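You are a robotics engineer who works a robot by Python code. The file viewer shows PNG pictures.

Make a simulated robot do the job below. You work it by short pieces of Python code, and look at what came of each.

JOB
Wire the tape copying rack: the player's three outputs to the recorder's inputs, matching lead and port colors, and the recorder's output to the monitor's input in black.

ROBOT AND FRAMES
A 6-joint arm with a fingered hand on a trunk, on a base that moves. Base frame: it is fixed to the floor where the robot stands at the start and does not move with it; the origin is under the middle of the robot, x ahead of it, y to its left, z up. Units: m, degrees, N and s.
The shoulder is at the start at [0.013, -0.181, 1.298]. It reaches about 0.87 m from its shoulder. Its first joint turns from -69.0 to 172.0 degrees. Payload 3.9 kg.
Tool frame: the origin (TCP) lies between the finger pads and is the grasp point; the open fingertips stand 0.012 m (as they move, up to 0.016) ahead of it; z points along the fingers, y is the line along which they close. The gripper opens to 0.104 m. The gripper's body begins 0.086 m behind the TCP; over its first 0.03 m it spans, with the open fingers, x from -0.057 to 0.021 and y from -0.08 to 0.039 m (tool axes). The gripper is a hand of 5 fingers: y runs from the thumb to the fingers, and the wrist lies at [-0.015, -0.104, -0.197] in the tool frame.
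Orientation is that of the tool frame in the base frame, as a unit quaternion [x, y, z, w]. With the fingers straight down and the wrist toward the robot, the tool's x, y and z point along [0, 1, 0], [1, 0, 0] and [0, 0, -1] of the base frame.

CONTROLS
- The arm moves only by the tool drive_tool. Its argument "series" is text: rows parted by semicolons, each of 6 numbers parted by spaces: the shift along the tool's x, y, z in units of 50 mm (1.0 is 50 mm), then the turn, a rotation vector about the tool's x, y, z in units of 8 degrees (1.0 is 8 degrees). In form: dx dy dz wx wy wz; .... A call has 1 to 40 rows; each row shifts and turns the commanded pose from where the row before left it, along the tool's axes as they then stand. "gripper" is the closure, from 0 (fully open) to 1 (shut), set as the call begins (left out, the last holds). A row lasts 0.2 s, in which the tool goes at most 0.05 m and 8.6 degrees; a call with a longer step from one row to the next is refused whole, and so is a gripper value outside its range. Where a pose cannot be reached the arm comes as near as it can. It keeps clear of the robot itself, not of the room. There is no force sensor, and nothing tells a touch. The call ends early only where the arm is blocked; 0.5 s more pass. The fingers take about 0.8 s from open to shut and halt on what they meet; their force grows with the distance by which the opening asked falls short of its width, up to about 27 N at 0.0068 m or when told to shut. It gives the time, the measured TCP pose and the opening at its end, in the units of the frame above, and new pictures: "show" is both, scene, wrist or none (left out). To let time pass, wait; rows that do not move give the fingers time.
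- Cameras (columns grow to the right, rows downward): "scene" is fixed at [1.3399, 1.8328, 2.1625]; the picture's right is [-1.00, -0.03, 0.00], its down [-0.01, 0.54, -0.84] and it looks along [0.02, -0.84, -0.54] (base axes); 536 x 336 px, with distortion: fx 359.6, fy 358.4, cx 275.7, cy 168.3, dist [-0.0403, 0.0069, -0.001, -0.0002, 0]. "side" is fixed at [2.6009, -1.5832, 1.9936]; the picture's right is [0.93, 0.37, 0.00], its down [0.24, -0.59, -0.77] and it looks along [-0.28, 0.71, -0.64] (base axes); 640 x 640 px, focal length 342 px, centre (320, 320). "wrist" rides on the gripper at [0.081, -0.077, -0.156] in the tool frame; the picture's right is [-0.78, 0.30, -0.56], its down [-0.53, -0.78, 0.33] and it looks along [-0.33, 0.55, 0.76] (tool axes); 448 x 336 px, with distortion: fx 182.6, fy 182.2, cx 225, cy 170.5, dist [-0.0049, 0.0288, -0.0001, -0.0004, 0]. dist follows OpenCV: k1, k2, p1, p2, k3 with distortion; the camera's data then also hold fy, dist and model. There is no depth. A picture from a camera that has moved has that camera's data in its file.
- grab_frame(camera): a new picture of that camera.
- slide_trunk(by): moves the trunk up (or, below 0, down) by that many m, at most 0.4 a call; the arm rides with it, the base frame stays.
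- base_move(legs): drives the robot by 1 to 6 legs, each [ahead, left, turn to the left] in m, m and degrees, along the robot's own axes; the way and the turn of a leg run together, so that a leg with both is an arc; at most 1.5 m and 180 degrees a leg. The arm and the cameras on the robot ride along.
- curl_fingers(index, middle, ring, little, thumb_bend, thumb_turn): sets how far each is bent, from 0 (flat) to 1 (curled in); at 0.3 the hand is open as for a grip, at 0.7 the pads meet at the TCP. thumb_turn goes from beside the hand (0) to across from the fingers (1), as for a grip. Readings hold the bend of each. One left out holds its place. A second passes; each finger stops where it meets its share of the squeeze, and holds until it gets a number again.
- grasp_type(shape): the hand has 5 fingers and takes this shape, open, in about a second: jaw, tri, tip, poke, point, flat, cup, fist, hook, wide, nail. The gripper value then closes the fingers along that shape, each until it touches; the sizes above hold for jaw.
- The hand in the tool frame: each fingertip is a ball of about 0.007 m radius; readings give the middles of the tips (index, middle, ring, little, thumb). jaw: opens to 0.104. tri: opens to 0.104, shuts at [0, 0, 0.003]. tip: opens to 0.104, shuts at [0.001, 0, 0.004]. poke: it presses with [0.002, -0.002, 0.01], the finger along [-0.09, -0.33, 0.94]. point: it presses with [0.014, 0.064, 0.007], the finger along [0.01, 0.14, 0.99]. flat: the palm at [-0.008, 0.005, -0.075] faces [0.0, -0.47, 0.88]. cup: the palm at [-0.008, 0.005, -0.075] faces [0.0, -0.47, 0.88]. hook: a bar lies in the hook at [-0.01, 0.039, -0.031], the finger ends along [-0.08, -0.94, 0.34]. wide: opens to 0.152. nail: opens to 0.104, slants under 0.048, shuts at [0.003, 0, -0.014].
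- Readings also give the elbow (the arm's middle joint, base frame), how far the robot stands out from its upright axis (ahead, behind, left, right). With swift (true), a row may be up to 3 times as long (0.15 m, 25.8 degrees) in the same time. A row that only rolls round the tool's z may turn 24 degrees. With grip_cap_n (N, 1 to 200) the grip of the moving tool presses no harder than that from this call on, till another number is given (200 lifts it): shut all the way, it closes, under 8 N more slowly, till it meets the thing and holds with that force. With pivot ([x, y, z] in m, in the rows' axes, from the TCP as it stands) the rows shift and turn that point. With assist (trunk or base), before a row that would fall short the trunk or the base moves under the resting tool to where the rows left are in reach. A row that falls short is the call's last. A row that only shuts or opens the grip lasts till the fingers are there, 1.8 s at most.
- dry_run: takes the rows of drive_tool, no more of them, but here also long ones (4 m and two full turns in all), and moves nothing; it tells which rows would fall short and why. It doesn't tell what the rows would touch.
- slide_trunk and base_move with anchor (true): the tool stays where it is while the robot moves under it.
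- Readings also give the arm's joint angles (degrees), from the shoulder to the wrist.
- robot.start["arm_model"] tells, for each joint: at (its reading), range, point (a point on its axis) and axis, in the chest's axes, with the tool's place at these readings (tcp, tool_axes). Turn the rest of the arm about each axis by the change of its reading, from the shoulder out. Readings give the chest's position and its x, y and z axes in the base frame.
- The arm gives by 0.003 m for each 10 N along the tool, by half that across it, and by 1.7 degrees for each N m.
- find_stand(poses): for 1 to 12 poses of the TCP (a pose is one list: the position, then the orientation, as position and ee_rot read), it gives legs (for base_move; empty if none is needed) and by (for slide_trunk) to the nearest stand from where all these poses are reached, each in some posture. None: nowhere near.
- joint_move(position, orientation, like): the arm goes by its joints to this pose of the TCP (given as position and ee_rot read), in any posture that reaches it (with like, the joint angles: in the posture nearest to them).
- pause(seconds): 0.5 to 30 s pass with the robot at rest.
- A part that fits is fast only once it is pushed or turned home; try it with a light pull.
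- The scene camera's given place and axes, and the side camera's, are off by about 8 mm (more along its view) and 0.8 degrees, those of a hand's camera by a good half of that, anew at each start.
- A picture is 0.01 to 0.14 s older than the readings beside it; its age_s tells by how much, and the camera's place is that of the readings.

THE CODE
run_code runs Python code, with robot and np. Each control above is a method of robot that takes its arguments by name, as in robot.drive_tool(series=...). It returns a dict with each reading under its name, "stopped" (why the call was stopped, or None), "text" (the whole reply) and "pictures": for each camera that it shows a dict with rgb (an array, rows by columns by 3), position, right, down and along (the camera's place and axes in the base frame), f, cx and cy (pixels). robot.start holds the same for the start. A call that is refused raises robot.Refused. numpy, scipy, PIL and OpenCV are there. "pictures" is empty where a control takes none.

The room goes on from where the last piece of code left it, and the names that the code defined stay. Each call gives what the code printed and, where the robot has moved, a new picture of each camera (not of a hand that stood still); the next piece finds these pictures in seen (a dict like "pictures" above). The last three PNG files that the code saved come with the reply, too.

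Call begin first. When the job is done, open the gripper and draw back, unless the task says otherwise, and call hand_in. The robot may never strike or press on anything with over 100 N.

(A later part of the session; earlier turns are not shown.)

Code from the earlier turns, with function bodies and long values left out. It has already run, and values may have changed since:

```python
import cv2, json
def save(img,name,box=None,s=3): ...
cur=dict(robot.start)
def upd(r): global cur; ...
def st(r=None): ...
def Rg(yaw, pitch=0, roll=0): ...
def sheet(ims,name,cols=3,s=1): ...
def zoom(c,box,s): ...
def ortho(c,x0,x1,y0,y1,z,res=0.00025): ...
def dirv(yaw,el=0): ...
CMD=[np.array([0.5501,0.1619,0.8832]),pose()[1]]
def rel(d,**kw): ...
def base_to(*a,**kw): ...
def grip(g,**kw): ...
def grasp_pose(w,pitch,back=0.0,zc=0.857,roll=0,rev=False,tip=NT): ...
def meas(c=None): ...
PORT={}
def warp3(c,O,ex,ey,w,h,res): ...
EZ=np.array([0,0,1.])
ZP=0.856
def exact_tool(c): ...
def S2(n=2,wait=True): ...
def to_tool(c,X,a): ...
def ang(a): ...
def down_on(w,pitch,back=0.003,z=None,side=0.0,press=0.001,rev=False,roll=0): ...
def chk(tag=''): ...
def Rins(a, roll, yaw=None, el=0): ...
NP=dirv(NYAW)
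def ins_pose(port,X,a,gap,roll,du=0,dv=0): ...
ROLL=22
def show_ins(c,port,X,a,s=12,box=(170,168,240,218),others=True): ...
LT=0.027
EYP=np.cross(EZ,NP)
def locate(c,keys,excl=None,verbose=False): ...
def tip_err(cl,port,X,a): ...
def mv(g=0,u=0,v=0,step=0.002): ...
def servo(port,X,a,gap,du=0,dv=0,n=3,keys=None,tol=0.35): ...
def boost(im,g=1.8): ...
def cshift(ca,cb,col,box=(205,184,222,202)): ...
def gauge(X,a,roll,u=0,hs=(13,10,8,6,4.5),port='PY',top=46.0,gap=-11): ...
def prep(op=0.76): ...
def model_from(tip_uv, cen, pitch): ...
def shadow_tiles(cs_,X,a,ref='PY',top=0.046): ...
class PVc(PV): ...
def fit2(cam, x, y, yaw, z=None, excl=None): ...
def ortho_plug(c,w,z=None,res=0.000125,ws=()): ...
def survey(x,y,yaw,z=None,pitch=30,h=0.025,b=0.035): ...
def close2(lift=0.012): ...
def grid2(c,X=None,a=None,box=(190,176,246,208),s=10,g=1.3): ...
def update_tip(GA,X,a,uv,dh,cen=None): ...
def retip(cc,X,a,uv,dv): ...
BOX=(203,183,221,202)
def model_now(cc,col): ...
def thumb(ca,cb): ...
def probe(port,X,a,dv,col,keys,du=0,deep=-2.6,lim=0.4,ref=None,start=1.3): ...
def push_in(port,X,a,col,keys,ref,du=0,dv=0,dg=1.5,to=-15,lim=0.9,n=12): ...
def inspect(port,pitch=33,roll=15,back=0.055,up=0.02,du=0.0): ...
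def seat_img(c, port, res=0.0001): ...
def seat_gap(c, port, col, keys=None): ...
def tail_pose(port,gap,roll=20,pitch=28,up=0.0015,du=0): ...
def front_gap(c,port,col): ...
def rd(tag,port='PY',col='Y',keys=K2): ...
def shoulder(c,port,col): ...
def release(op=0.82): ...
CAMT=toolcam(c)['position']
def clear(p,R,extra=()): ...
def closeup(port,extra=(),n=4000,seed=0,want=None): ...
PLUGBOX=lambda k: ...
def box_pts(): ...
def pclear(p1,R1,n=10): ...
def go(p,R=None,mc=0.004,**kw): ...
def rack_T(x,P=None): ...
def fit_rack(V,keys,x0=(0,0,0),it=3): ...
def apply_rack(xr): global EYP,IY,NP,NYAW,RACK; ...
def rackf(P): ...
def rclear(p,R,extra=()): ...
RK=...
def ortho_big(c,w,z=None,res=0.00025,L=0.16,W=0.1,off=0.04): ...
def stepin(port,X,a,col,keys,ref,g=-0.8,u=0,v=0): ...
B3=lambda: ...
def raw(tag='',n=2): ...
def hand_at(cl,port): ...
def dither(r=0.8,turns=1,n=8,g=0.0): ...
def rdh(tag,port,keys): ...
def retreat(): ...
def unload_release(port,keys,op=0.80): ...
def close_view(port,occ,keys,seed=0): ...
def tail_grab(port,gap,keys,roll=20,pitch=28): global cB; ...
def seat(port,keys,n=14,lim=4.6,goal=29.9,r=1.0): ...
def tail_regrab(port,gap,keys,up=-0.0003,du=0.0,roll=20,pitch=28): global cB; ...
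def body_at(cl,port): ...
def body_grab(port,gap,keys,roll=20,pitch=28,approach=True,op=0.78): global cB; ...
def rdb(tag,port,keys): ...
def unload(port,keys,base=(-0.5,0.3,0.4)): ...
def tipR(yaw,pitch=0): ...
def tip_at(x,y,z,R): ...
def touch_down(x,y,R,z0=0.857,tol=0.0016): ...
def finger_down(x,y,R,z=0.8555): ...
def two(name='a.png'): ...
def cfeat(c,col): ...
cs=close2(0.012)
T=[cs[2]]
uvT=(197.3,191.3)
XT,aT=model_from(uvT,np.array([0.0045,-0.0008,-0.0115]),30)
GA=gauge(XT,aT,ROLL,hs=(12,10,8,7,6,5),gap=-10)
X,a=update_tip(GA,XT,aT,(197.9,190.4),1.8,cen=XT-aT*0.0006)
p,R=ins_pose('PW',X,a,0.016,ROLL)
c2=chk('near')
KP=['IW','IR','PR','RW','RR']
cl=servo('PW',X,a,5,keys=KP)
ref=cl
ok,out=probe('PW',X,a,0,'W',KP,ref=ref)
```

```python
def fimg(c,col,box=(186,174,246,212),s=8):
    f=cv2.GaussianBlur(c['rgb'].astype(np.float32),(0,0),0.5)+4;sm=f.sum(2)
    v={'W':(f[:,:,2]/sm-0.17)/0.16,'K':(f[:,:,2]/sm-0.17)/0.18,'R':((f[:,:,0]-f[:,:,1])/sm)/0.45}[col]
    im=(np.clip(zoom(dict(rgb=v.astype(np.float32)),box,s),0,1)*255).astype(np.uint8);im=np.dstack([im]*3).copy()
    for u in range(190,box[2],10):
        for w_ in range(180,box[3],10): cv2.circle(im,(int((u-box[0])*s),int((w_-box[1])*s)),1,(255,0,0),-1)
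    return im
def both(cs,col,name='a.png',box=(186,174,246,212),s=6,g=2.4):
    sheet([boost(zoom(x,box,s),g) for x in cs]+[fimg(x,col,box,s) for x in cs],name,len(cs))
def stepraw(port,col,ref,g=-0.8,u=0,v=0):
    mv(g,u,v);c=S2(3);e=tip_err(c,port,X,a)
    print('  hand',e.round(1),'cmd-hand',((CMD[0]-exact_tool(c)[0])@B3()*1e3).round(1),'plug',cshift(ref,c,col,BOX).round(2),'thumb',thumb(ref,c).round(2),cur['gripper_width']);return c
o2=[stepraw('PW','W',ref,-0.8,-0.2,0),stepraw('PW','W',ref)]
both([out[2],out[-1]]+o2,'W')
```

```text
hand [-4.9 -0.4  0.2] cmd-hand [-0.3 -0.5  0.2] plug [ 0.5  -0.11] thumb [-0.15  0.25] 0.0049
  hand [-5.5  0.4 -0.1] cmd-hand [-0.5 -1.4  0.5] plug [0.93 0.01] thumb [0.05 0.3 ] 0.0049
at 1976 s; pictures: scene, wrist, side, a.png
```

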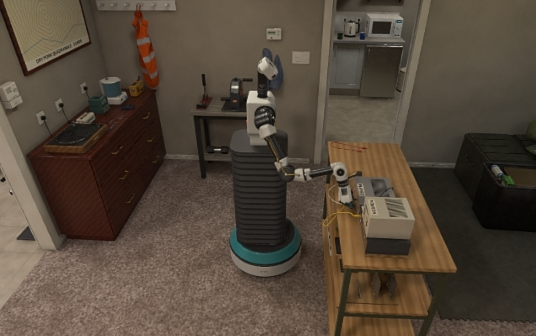

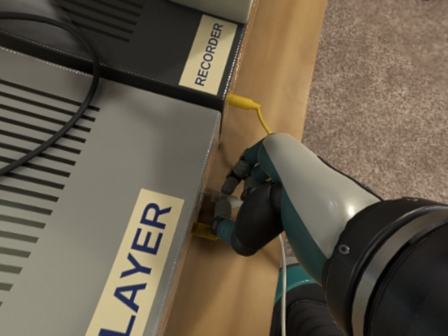

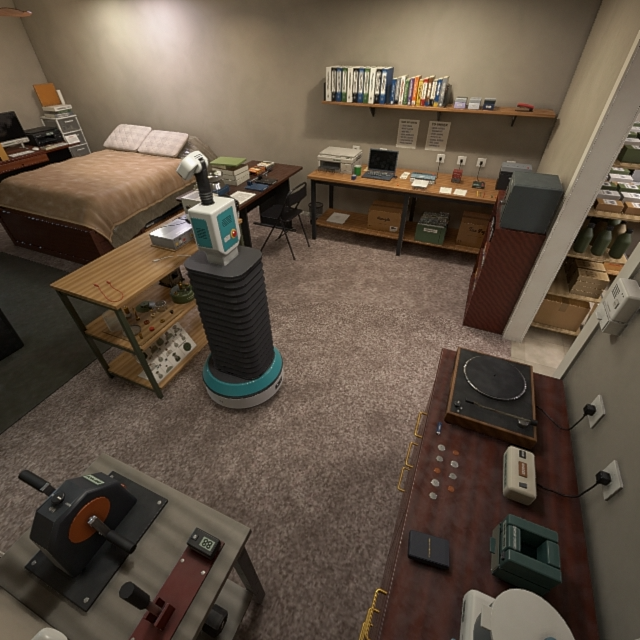

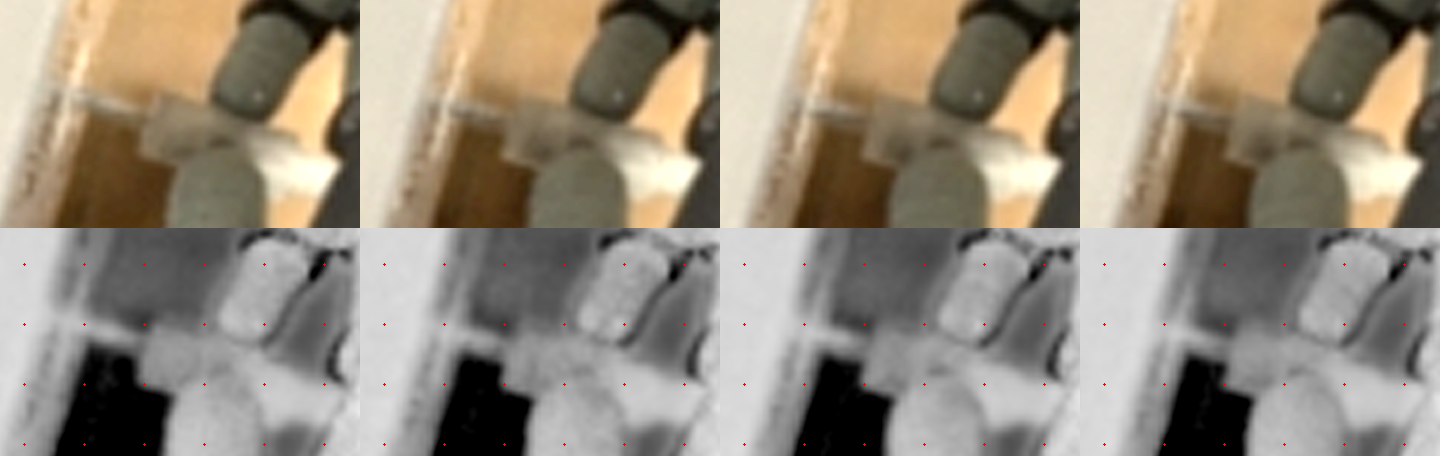

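```python
def pushloop(port,col,ref,n,dv=0.0,lim=6.2,g=-0.8,r=0.9):
    out=[]
    for i in range(n):
        if dv: mv(0,0,dv)
        dither(r,2,8,g);c=S2(3);e=tip_err(c,port,X,a);d=(CMD[0]-exact_tool(c)[0])@B3()*1e3;out.append(c)
        print('  hand',e.round(1),'cmd-hand',d.round(1),'plug',cshift(ref,c,col,BOX).round(2),'thumb',thumb(ref,c).round(2),cur['gripper_width'])
        if d[0]<-lim or cur['gripper_width']<0.002: break
    return out
grip(1.0,grip_cap_n=12);upd(robot.pause(seconds=0.5))
o3=[stepraw('PW','W',ref,0,0.5,0)]
o3+=pushloop('PW','W',ref,2,dv=0.3,r=0.6)
grip(1.0,grip_cap_n=22);upd(robot.pause(seconds=0.5))
o3+=pushloop('PW','W',ref,3,dv=0.3)
both([o3[0],o3[2],o3[3],o3[-1]],'W')
```

```text
hand [-4.8  0.6 -0.7] cmd-hand [-1.2 -1.1  1. ] plug [-0.02  0.25] thumb [-0.3  -0.15] 0.0045
  hand [-4.7  0.7 -0.1] cmd-hand [-2.1 -1.3  0.8] plug [-0.49 -0.09] thumb [-0.65  0.1 ] 0.0045
  hand [-6.4  0.   1.7] cmd-hand [-1.2 -0.6 -0.8] plug [-0.29  1.01] thumb [-1.45  0.05] 0.0045
  hand [-7.8 -0.3  0.4] cmd-hand [-0.6 -0.3  0.9] plug [1.   1.02] thumb [-0.8  -0.15] 0.0036
  hand [-8.6  0.6  1.1] cmd-hand [-0.6 -1.2  0.5] plug [1.78 1.4 ] thumb [-0.2  -0.05] 0.0031
  hand [-8.9  0.3  1.3] cmd-hand [-1.1 -0.8  0.6] plug [1.92 1.29] thumb [-0.15  0.  ] 0.0031
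at 2002 s; pictures: scene, wrist, side, a.png
```

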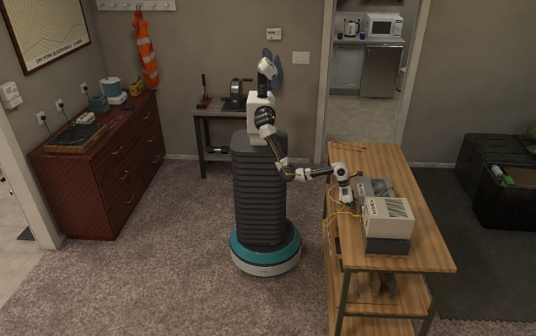

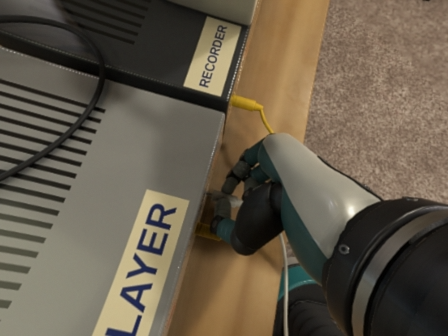

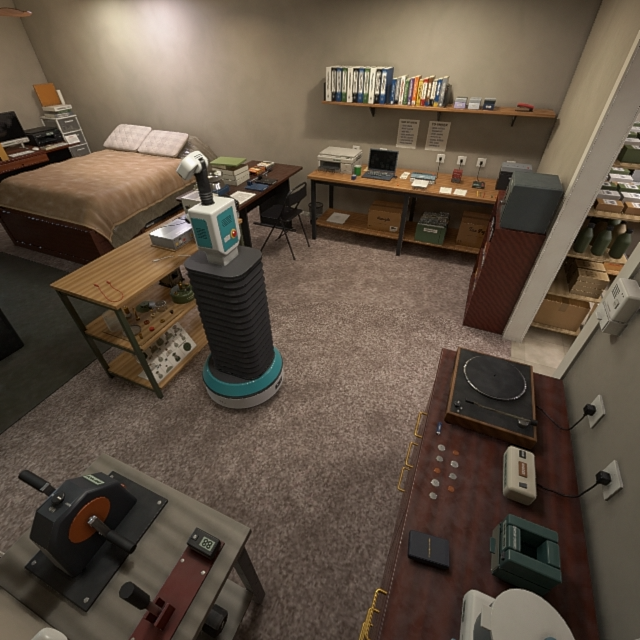

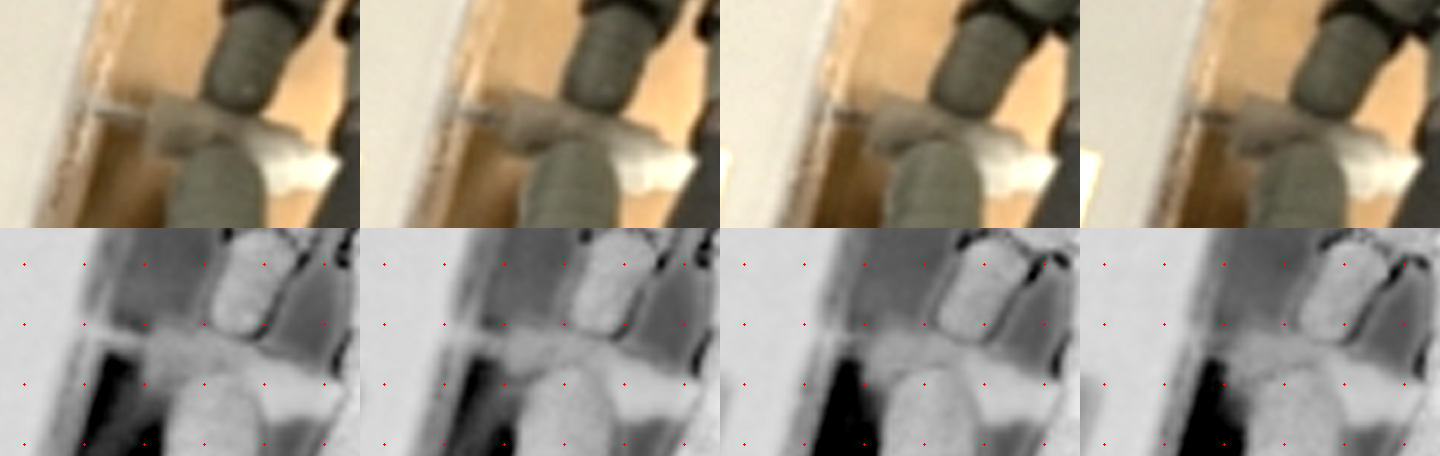

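```python
o4=pushloop('PW','W',ref,3,dv=0.3)
o4+=pushloop('PW','W',ref,3,dv=0.1)
both([o4[0],o4[2],o4[-2],o4[-1]],'W')
```

```text
hand [-9.4  0.6  1.2] cmd-hand [-1.4 -1.2  1. ] plug [2.1  1.19] thumb [-0.1  0.1] 0.0032
  hand [-9.6 -0.8  1.2] cmd-hand [-2.   0.3  1.2] plug [2.82 2.12] thumb [0.3  0.15] 0.0036
  hand [-9.7 -1.1  1.3] cmd-hand [-2.7  0.5  1.4] plug [2.87 1.93] thumb [0.1  0.05] 0.003
  hand [-10.   -0.9   1.3] cmd-hand [-3.2  0.3  1.6] plug [3.27 2.72] thumb [0.15 0.05] 0.003
  hand [-10.7   0.4   1.5] cmd-hand [-3.3 -1.   1.5] plug [3.14 3.52] thumb [-0.2   0.05] 0.0031
  hand [-11.1   0.5   1.5] cmd-hand [-3.7 -1.1  1.6] plug [3.11 3.62] thumb [-0.2   0.05] 0.0031
at 2029 s; pictures: scene, wrist, side, a.png
```

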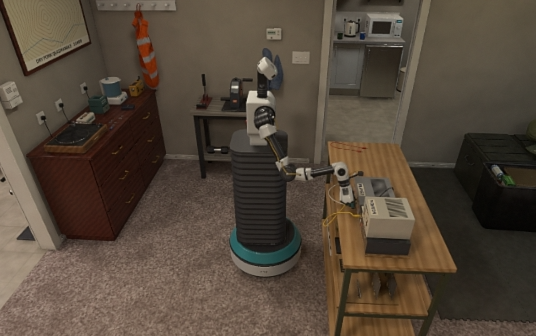

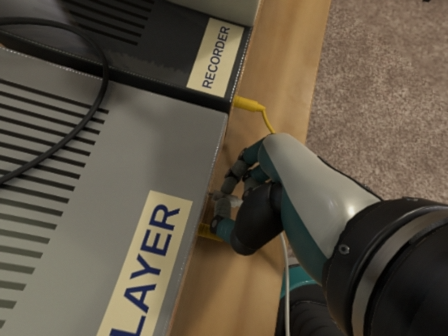

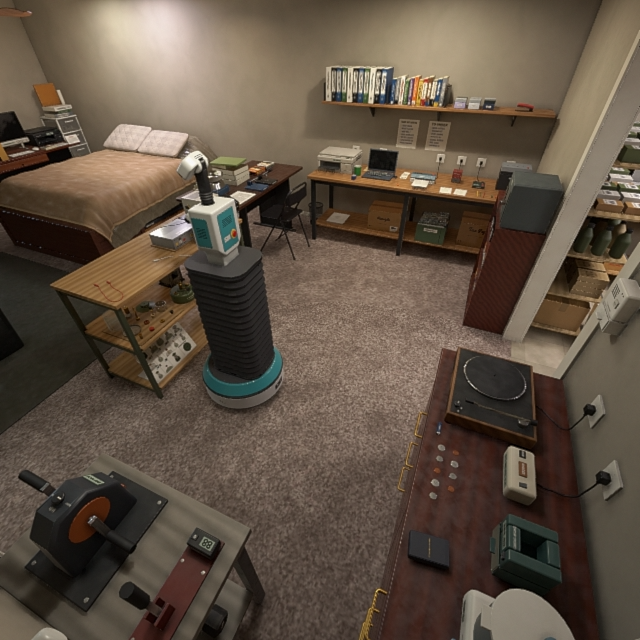

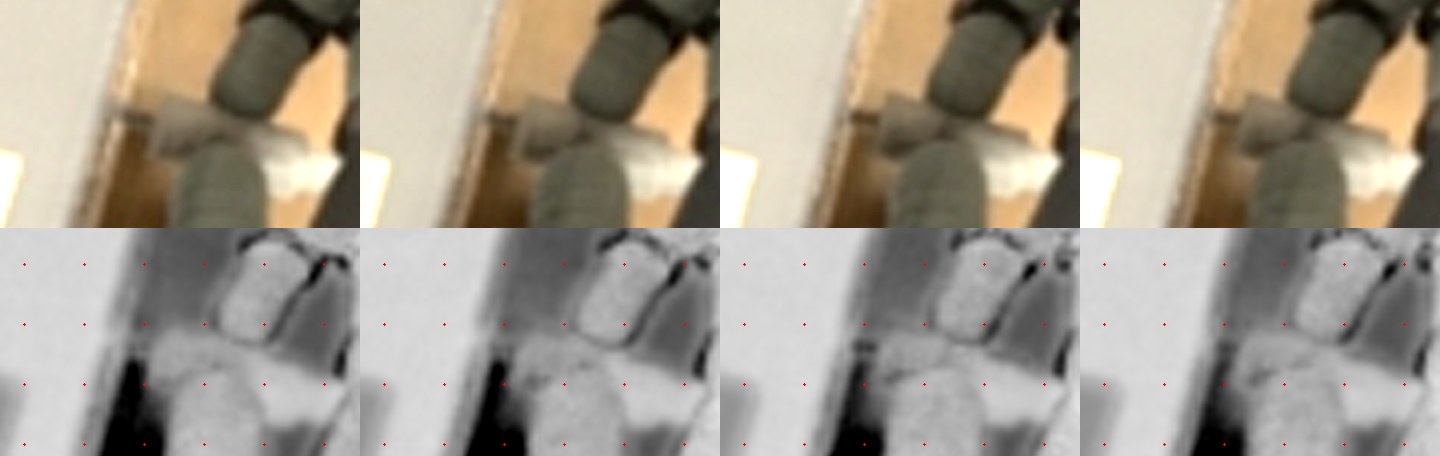

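```python
o5=pushloop('PW','W',ref,5,dv=0.15,lim=6.0)
both([o5[0],o5[len(o5)//2],o5[-2],o5[-1]],'W')
```

```text
hand [-11.9  -0.1   1.6] cmd-hand [-3.7 -0.5  1.7] plug [3.39 2.66] thumb [-0.9   0.05] 0.0032
  hand [-14.   -0.6   1.6] cmd-hand [-2.4  0.   1.8] plug [ 4.55 -1.33] thumb [-1.25 -0.15] 0.0035
  hand [-14.5   0.4   2. ] cmd-hand [-2.7 -1.   1.5] plug [ 4.96 -2.72] thumb [-0.6   0.15] 0.003
  hand [-16.3   0.3   1.9] cmd-hand [-1.6 -0.8  1.8] plug [ 4.96 -2.72] thumb [-0.45  0.05] 0.003
  hand [-17.1   0.4   1.7] cmd-hand [-1.6 -0.9  2.1] plug [ 4.96 -2.72] thumb [0.25 0.  ] 0.0034
at 2051 s; pictures: scene, wrist, side, a.png
```

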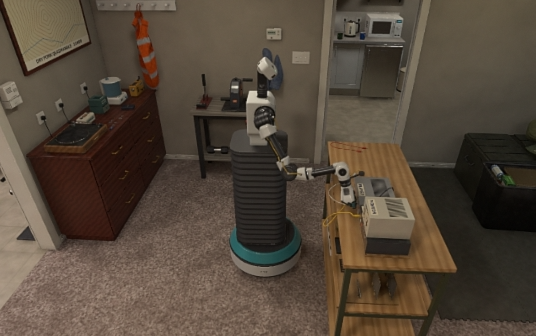

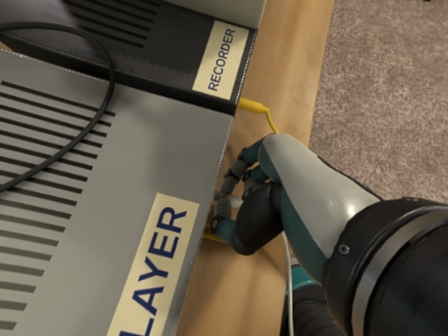

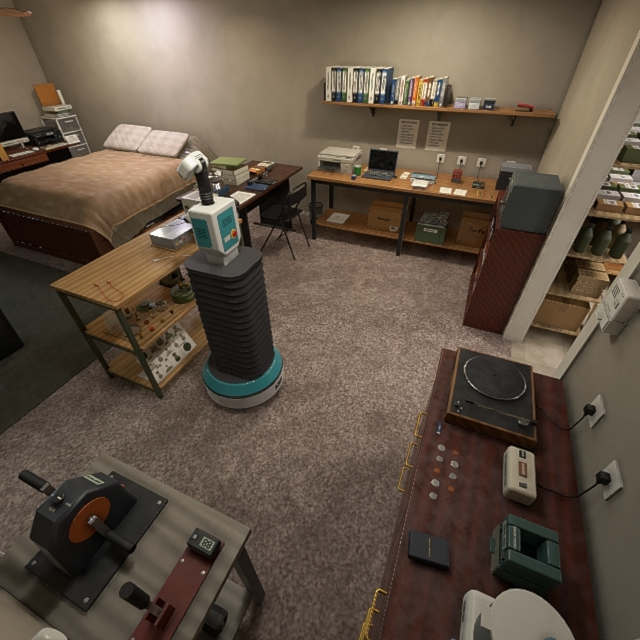

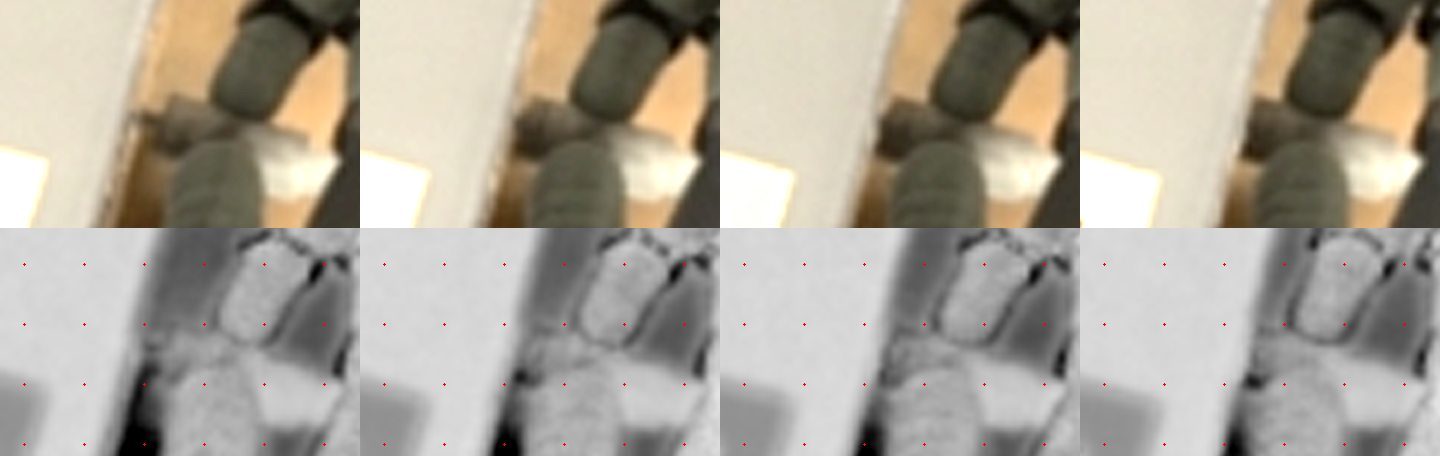

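```python
o6=pushloop('PW','W',ref,3,dv=0.0,lim=3.6,r=0.6)
def unload_raw(base=(-0.5,-0.3,0.5)):
    d=(CMD[0]-meas()[0])@B3()*1e3-np.array(base);mv(-d[0]-0.2,-0.6*d[1],-0.8*d[2])
unload_raw()
release(0.80);upd(robot.pause(seconds=0.5));c1=S2(2)
retreat();prep(0.8)
cl,ims=close_view('PW',['RY','PY','PW'],KP)
ims=[cv2.resize(i,(560,320)) for i in ims]
sheet(ims,'a.png',2,1.3)
both([o6[0],o6[-1],c1],'W','b.png')
```

```text
hand [-17.2   0.2   1.9] cmd-hand [-2.4 -0.8  1.9] plug [ 4.96 -2.72] thumb [0.5  0.25] 0.0032
  hand [-17.3   0.4   1.8] cmd-hand [-3.1 -1.   2. ] plug [ 4.96 -2.72] thumb [0.5  0.25] 0.0033
  hand [-17.4   1.2   1.2] cmd-hand [-3.8 -1.7  2.6] plug [ 4.96 -2.72] thumb [0.15 0.05] 0.0037
0.072 (np.float64(89.38671153748322), np.float64(308.9934900509691)) 0.027
at 2077 s; pictures: scene, wrist, side, a.png, b.png
```

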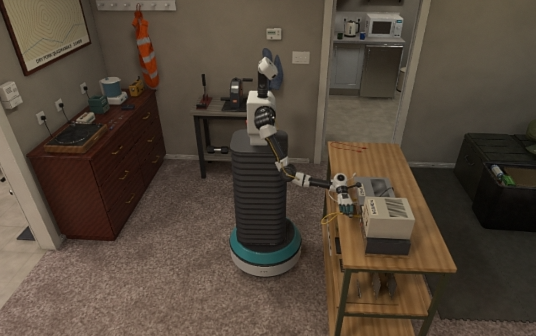

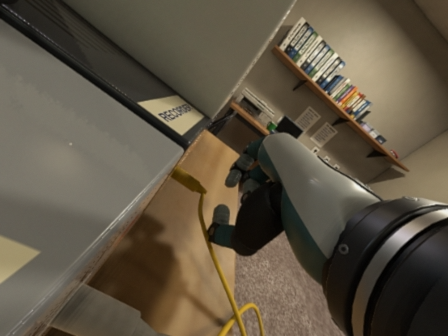

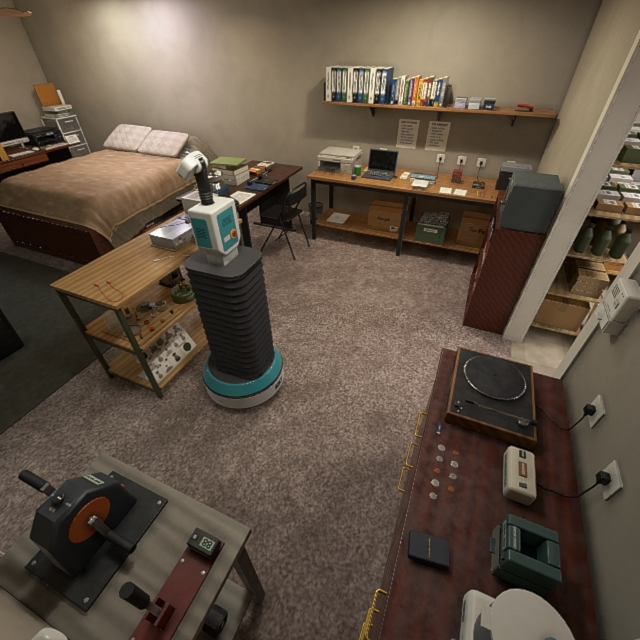

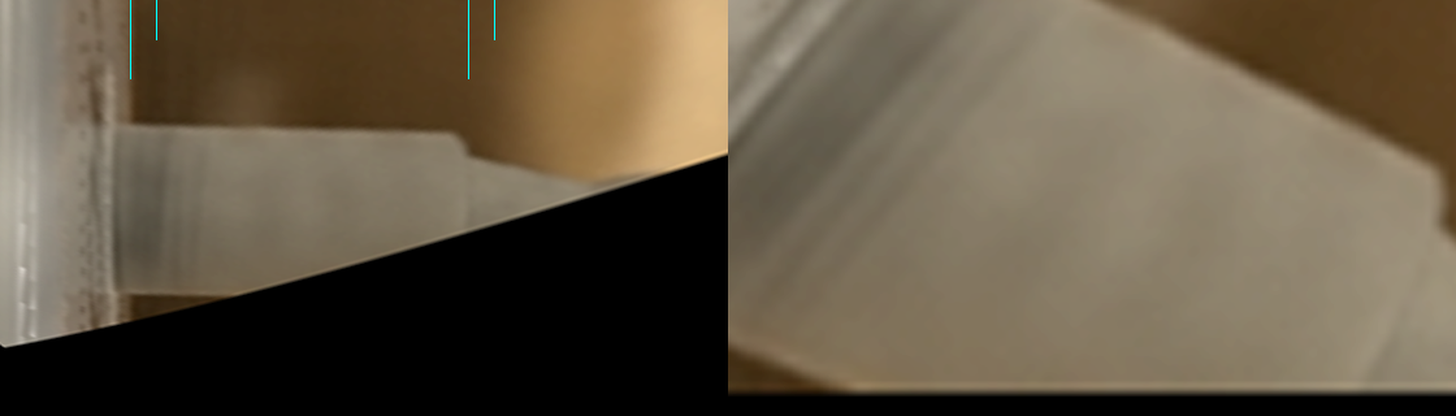

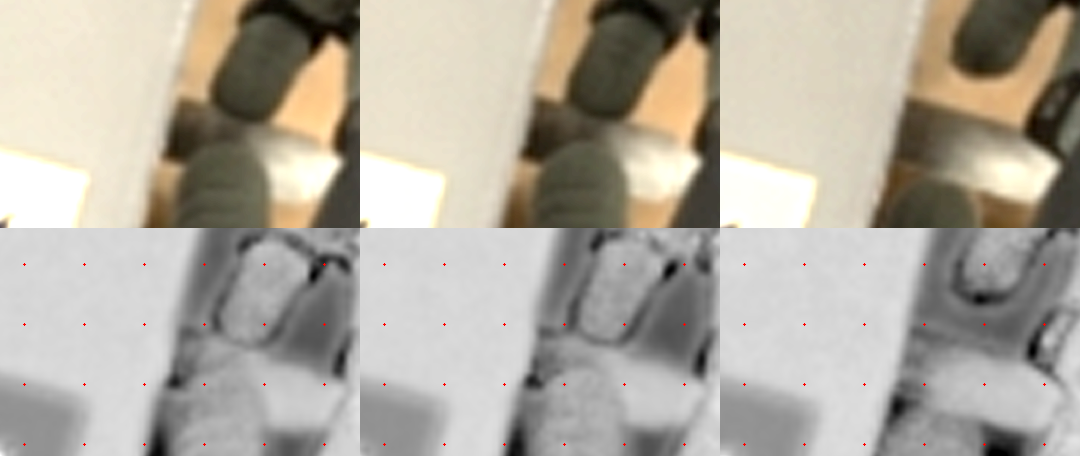

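```python
go(CMD[0]+[0.02,0,0.06],step=0.012)
V=[]
for p,R in ((np.array([1.04,0.27,0.98]),Rg(180,42,0)),(np.array([1.04,0.20,0.97]),Rg(165,48,0)),(np.array([1.03,0.14,0.98]),Rg(185,38,0))):
    try:
        go(p,R,step=0.015,astep=4);V.append(S2(3))
    except Exception as e: print(e)
xr=fit_rack(V,['IY','IW','IR','PR','RW','RR'],(0,0,0),it=2)
go(np.array([1.0,0.12,1.0]),Rg(215,25,0),step=0.015,astep=4)
base_to(1.46,-0.5,180)
c=S2(2)
im=ortho(c,0.7,1.1,-0.4,0.15,0.854,res=0.0006);save(boost(im,1.2),'b.png',None,1)
```

```text
path fails at 1.00
[-0.98 -0.3   0.08] 10 0.044218846460196914 [[0.2, 0.3, -0.1, 0.7, -0.4, 0.2], [-0.2, -0.3, 0.2, -1.0, 0.5, -0.1]]
[-0.96 -0.28  0.06] 10 0.05403907278203235 [[0.2, 0.3, -0.1, 0.9, -0.4, 0.4], [-0.2, -0.3, 0.2, -1.0, 0.5, -0.4]]
base [1.4595, -0.5039, -179.6] tcp [0.9842, -0.1401, 0.9989]
at 2091 s; pictures: scene, wrist, side, b.png
```

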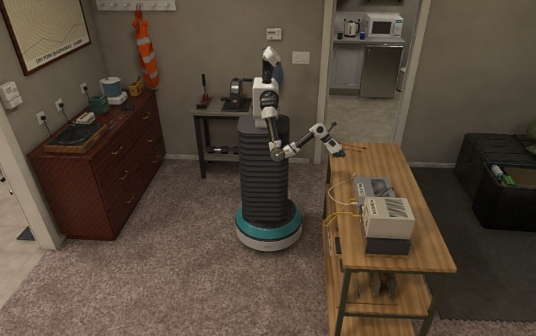

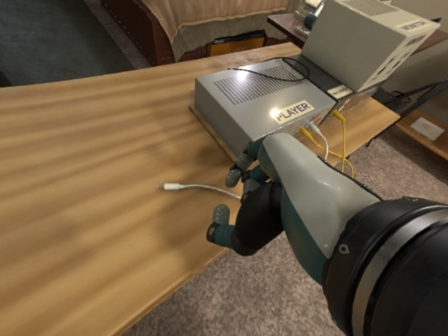

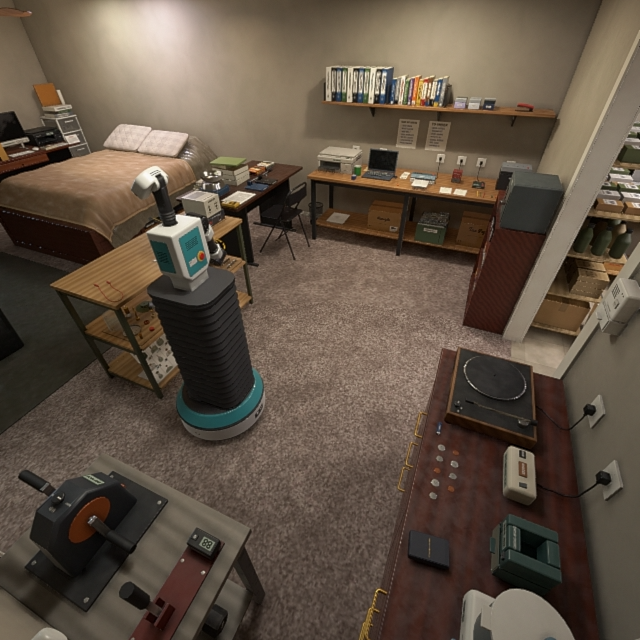

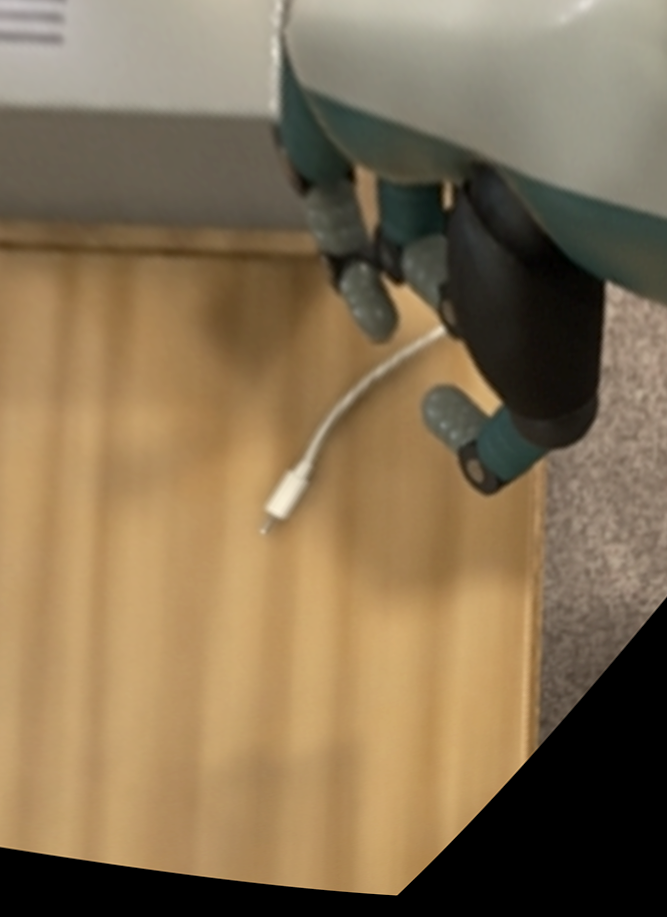

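```python
apply_rack(xr)
print(rclear(*grasp_pose(np.array([872,-148,240.]),30,back=0.005)))
base_to(1.42,-0.5,180)
c,w1,w2=survey(0.872,-0.148,238,b=0.022,h=0.035)
sheet([ortho_plug(c,w1,ws=(w2,))],'a.png',1,1.5)
```

```text
-2.3799522339414887 {'PY': [0.9177, 0.1786, 0.896], 'PW': [0.9194, 0.2146, 0.896], 'PR': [0.9209, 0.2504, 0.8962], 'RY': [0.9237, 0.3243, 0.8958], 'RW': [0.9254, 0.3604, 0.896], 'RR': [0.9271, 0.3961, 0.8963], 'MI': [0.9276, 0.4174, 0.992], 'MO': [0.9311, 0.497, 0.9922], 'RO': [0.9313, 0.5071, 0.896], 'IY': [0.9116, 0.0309, 0.896], 'IW': [0.9131, 0.0666, 0.896], 'IR': [0.9146, 0.1026, 0.896]}
0.02750238630266108
base [1.422, -0.5008, -179.3] tcp [0.9455, -0.1351, 0.9988]
chroma [ 872.2941 -146.6453  235.8277] shade [ 872.4327 -146.4178  236.787 ]
at 2095 s; pictures: scene, wrist, side, a.png
```

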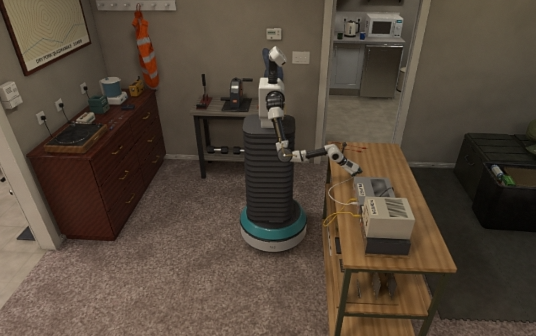

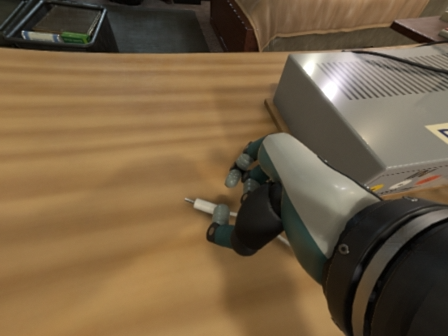

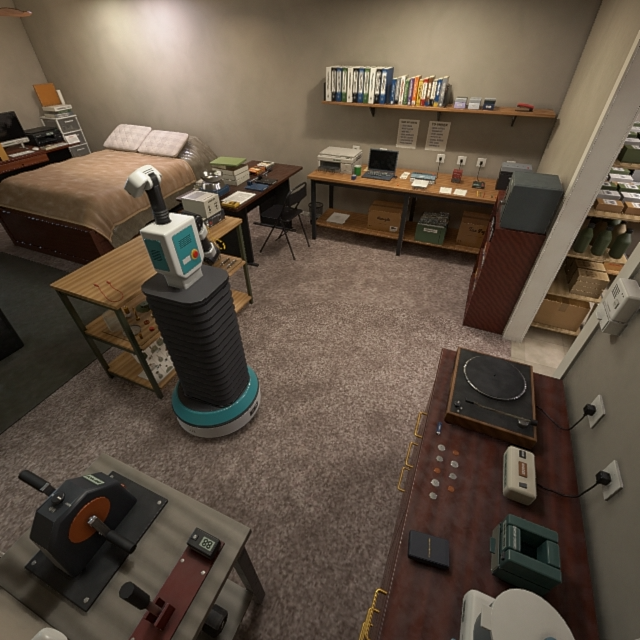

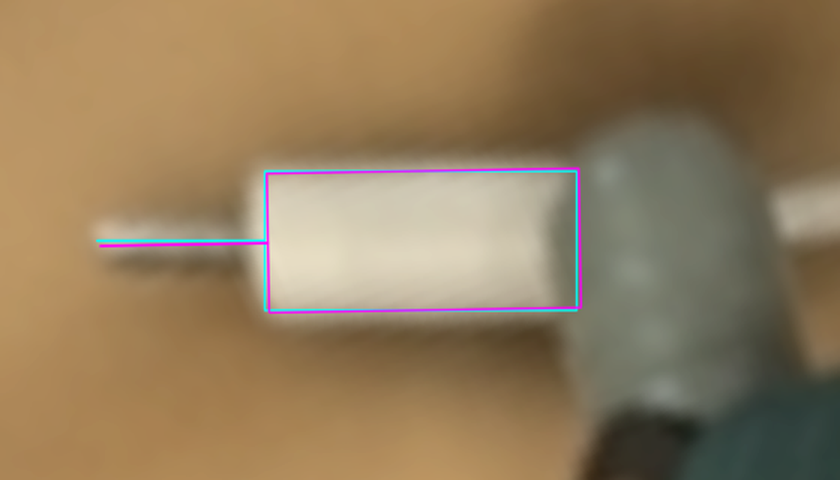

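```python
def camclear(p,R):
    P=rackf(p+R@CAMT)[0];lo,hi=np.array(RK[2][0]),np.array(RK[2][1]);o=np.maximum(lo-P,P-hi);return np.linalg.norm(np.maximum(o,0))+min(o.max(),0),P
for port in ('RW','RR','RO','MI'):
    for roll in (22,12,30):
        row=[]
        for pt in (26,30,33,36):
            aa=dirv(0)*np.cos(np.radians(pt))+EZ*np.sin(np.radians(pt));Xx=np.array([0.0032,-0.001,-0.012])+aa*0.002
            p,R=ins_pose(port,Xx,aa,-0.016,roll);d,P=camclear(p,R);row.append((round(d*1e3),(P*1e3).round().astype(int).tolist()))
        print(port,roll,row)
print(robot.start.keys())
```

```text
RW 22 [(27, [11, 170, 1085]), (33, [22, 170, 1085]), (39, [31, 170, 1084]), (46, [40, 169, 1083])]
RW 12 [(58, [11, 138, 1080]), (61, [22, 138, 1080]), (65, [31, 137, 1079]), (69, [40, 137, 1078])]
RW 30 [(10, [11, 197, 1085]), (21, [22, 196, 1084]), (30, [31, 196, 1084]), (38, [40, 195, 1083])]
RR 22 [(10, [11, 206, 1085]), (21, [23, 206, 1085]), (30, [32, 206, 1084]), (39, [40, 205, 1083])]
RR 12 [(23, [11, 173, 1080]), (30, [23, 173, 1080]), (37, [32, 173, 1079]), (44, [40, 173, 1078])]
RR 30 [(10, [11, 232, 1085]), (21, [23, 232, 1085]), (30, [32, 232, 1084]), (39, [40, 231, 1083])]
RO 22 [(10, [10, 317, 1085]), (21, [22, 317, 1085]), (29, [31, 317, 1084]), (38, [40, 316, 1083])]
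RO 12 [(8, [10, 284, 1080]), (20, [22, 284, 1080]), (29, [31, 284, 1079]), (38, [40, 284, 1078])]
RO 30 [(10, [10, 343, 1085]), (21, [22, 343, 1084]), (29, [31, 343, 1084]), (38, [40, 342, 1083])]
MI 22 [(101, [10, 227, 1181]), (103, [22, 227, 1181]), (104, [31, 227, 1180]), (106, [40, 226, 1179])]
MI 12 [(96, [10, 195, 1176]), (98, [22, 195, 1176]), (99, [31, 194, 1175]), (101, [40, 194, 1174])]
MI 30 [(101, [10, 254, 1181]), (102, [22, 253, 1180]), (104, [31, 253, 1180]), (106, [40, 252, 1179])]
dict_keys(['stopped', 'text', 'time', 'position', 'ee_rot', 'gripper_width', 'shape', 'bend', 'fingertips', 'joint angles', 'elbow', 'trunk travel left (down, up)', 'robot x, y, heading', 'stands out', 'chest position', 'chest axes', 'pictures', 'arm_model'])
at 2095 s; pictures: none, as the robot has not moved
```

```python
w=(w1+w2)/2
c0,dz=down_on(w,32,back=0.0055)
cs=close2(0.012)
X0,a0=to_tool(cs[0],np.r_[w[:2]/1e3,ZP],dirv(w[2]));print(X0*1e3,ang(a0))
sheet([grid2(cs[0],X0,a0),grid2(cs[2],X0,a0)],'b.png',2,1.3)
```

```text
down, err -0.0003
pitch 32 tip z above axis 0.0016
width 0.0077 0.0077 [0.003, 0.0098, -0.0145] [0.0023, -0.0131, -0.0152]
[  6.4254  -0.3961 -10.4288] (np.float64(32.08), np.float64(0.13))
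at 2105 s; pictures: scene, wrist, side, b.png
```

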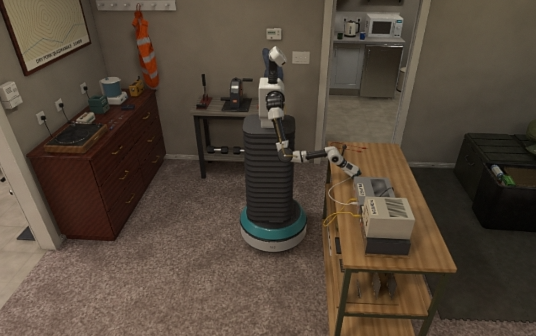

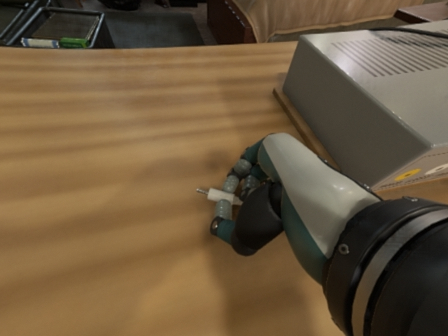

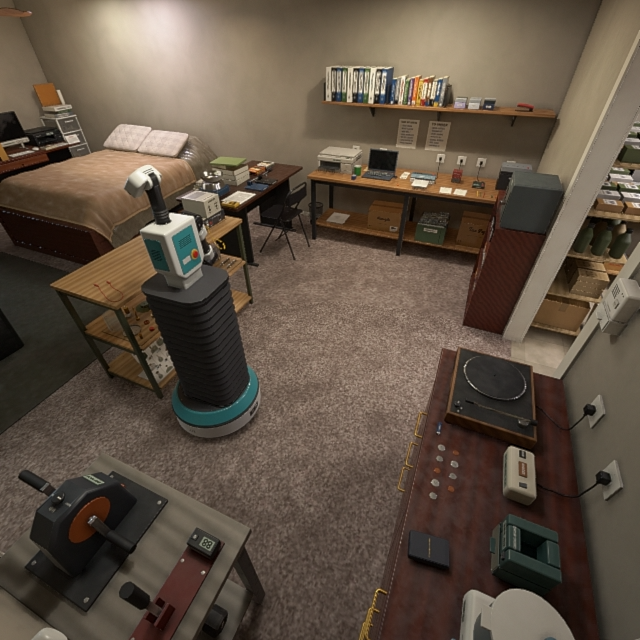

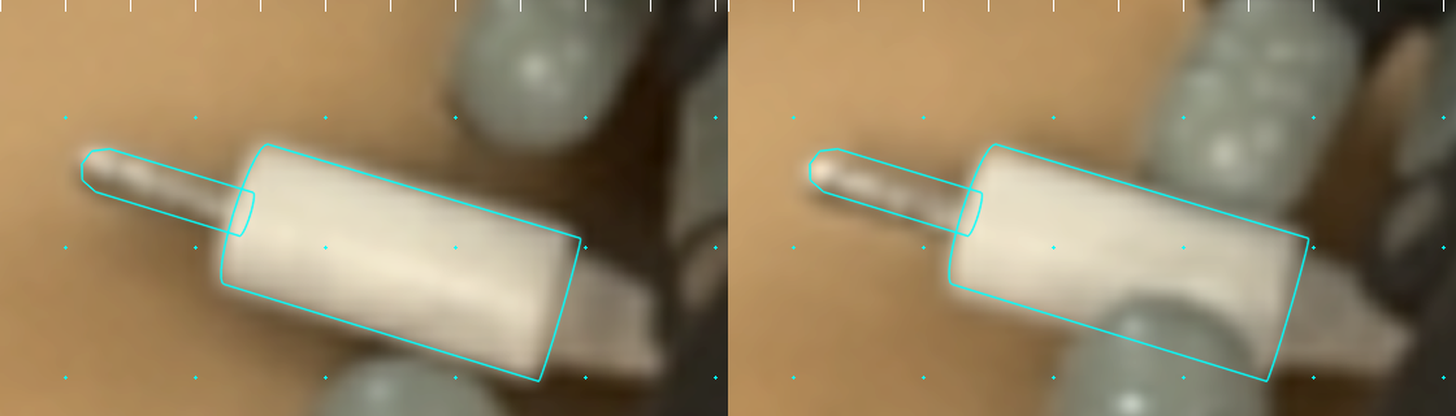

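```python
T=[cs[2]];XT,aT=X0,a0
upd(robot.pause(seconds=4));c1=chk('wait');print(cshift(T[0],c1,'W',BOX))
go(CMD[0]+[0.03,0.0,0.05],step=0.008);c1=chk('up');print(cshift(T[0],c1,'W',BOX))
R=Rins(aT,ROLL)
go(np.array([0.93,-0.10,0.985]),Rg(212,32,10),step=0.008,astep=2.5);c1=chk('turn');print(cshift(T[0],c1,'W',BOX))
base_to(1.44,-0.46,180)
go(np.array([0.925,-0.005,0.985]),R,step=0.008,astep=2.5);chk('turn')
base_to(1.47,-0.28,180);chk('base')
GA=gauge(XT,aT,ROLL,hs=(12,10,8,7,6,5),gap=-10)
sheet(shadow_tiles(GA,XT,aT),'a.png',6,1.5)
sheet([grid2(x,XT,aT) for x in (T[0],T[-1],GA[0],GA[-1])],'b.png',2)
```

```text
wait 2109.9 0.0077
[0. 0.]
up 2112.4 0.0076
[0.458 0.394]
turn 2116.0 0.0076
[0.17 0.31]
base [1.4409, -0.4578, 179.7] tcp [0.9531, -0.0536, 0.9836]
turn 2122.2 0.0076
base [1.4706, -0.2758, 179.8] tcp [0.9549, 0.174, 0.9839]
base 2126.0 0.0077
at 2135 s; pictures: scene, wrist, side, a.png, b.png
```

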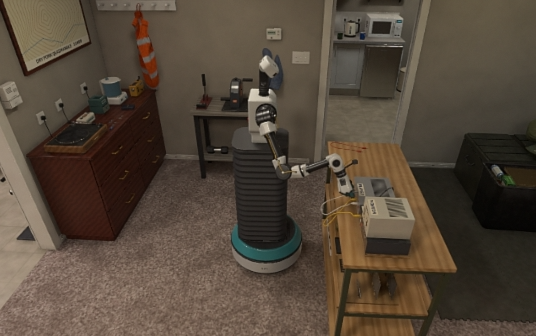

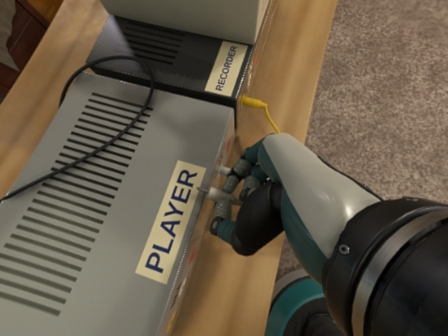

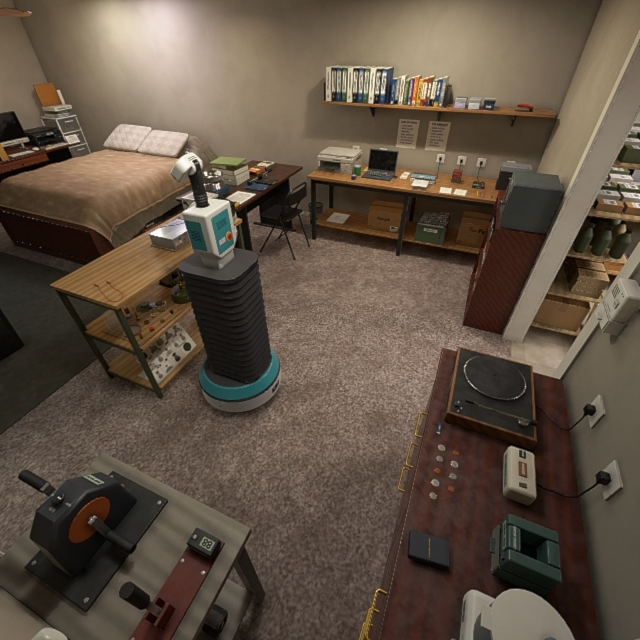

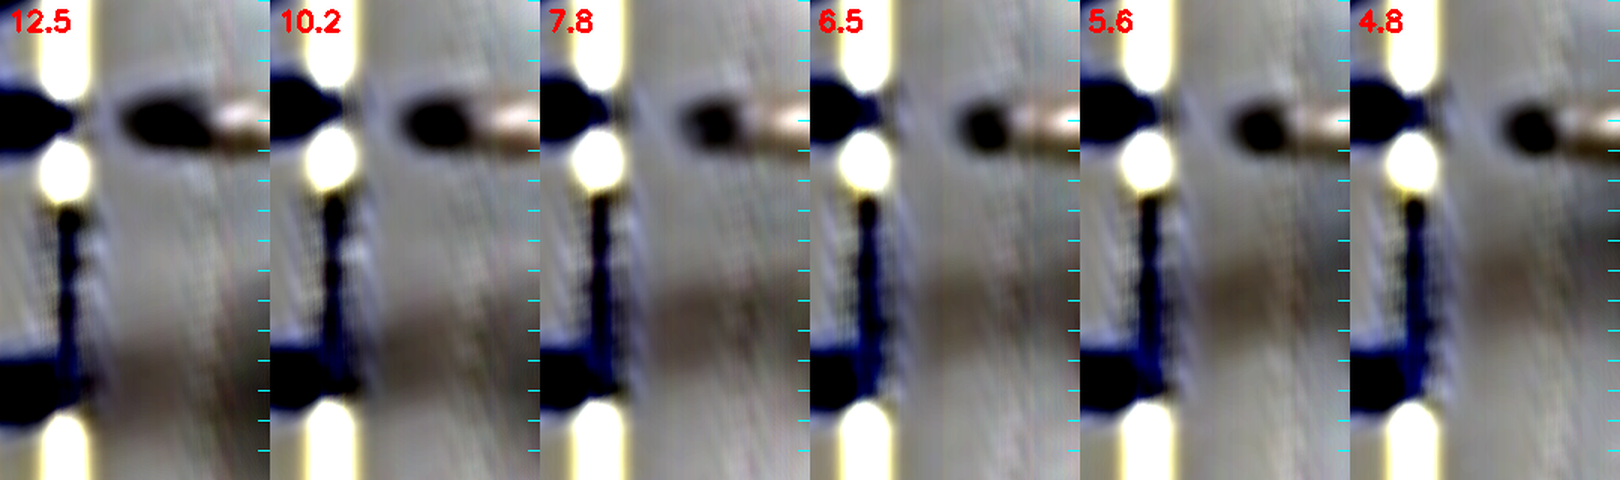

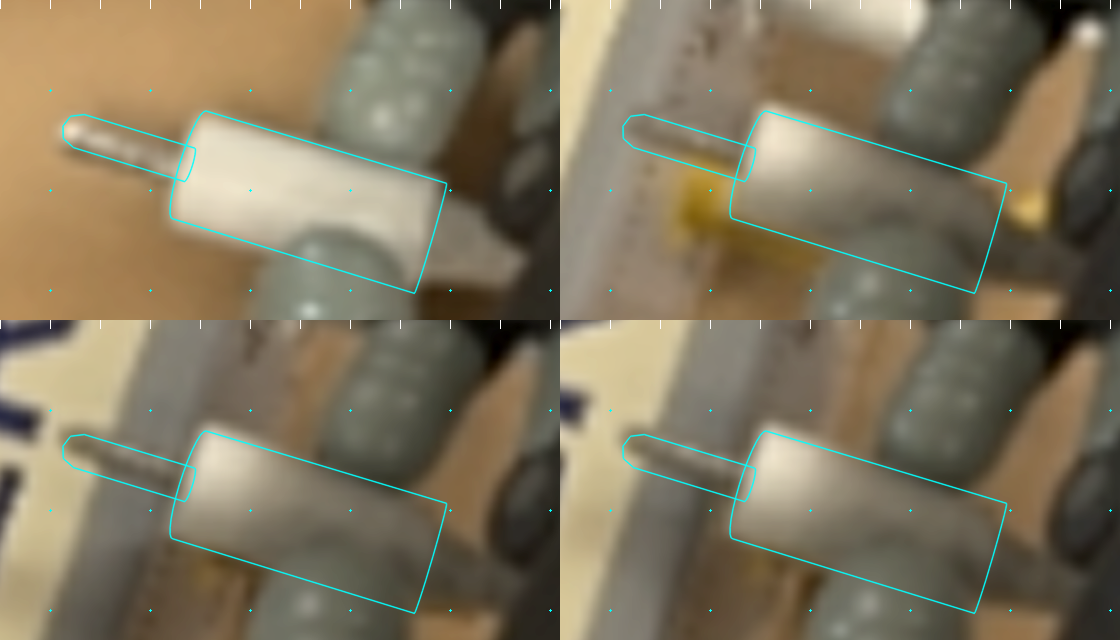

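```python
def shadow_wide(cs_,X,a,ref='PY',top=0.046,gain=350):
    tl=[]
    for cc in cs_:
        p,R=exact_tool(cc);tp=p+R@(X+a*LT);h=(tp[2]-PORT[ref][2]-top)*1e3
        O=np.r_[tp[:2],PORT[ref][2]+top]+NP*0.008-EYP*0.006
        im=warp3(cc,O,NP,EYP,0.034,0.036,0.0001)[:360,:340].astype(float)
        if BG is not None:
            bg=warp3(BG,O,NP,EYP,0.034,0.036,0.0001)[:360,:340].astype(float);im=(im+8)/(bg+8);im=im/np.median(im,(0,1))
        else: im=im/np.maximum(np.median(im,0,keepdims=True),5)
        im=np.clip(128+(im-1)*gain,0,255).astype(np.uint8).copy()
        cv2.putText(im,'%.1f'%h,(5,20),0,0.6,(255,0,0),2)
        for k in range(0,360,20): cv2.line(im,(332,k),(340,k),(0,255,255),1)
        tl.append(im)
    return tl
BG=None
G2=[]
for u_,h_ in ((0,4),(0,2),(-95,3)):
    if u_: rel([0,0,0.015])
    p,R=ins_pose('PY',XT,aT,-0.019,ROLL,du=(u_ if u_==0 else 45)/1e3,dv=(46+h_)/1e3)
    if u_: go(p+[0,0,0.012],R,step=0.006,mc=-0.01)
    go(p,R,step=0.004,k=0,mc=-0.01);G2.append(S2(4))
sheet(shadow_wide(G2,XT,aT),'a.png',3,1.5)
```

```text
at 2143 s; pictures: scene, wrist, side, a.png
```

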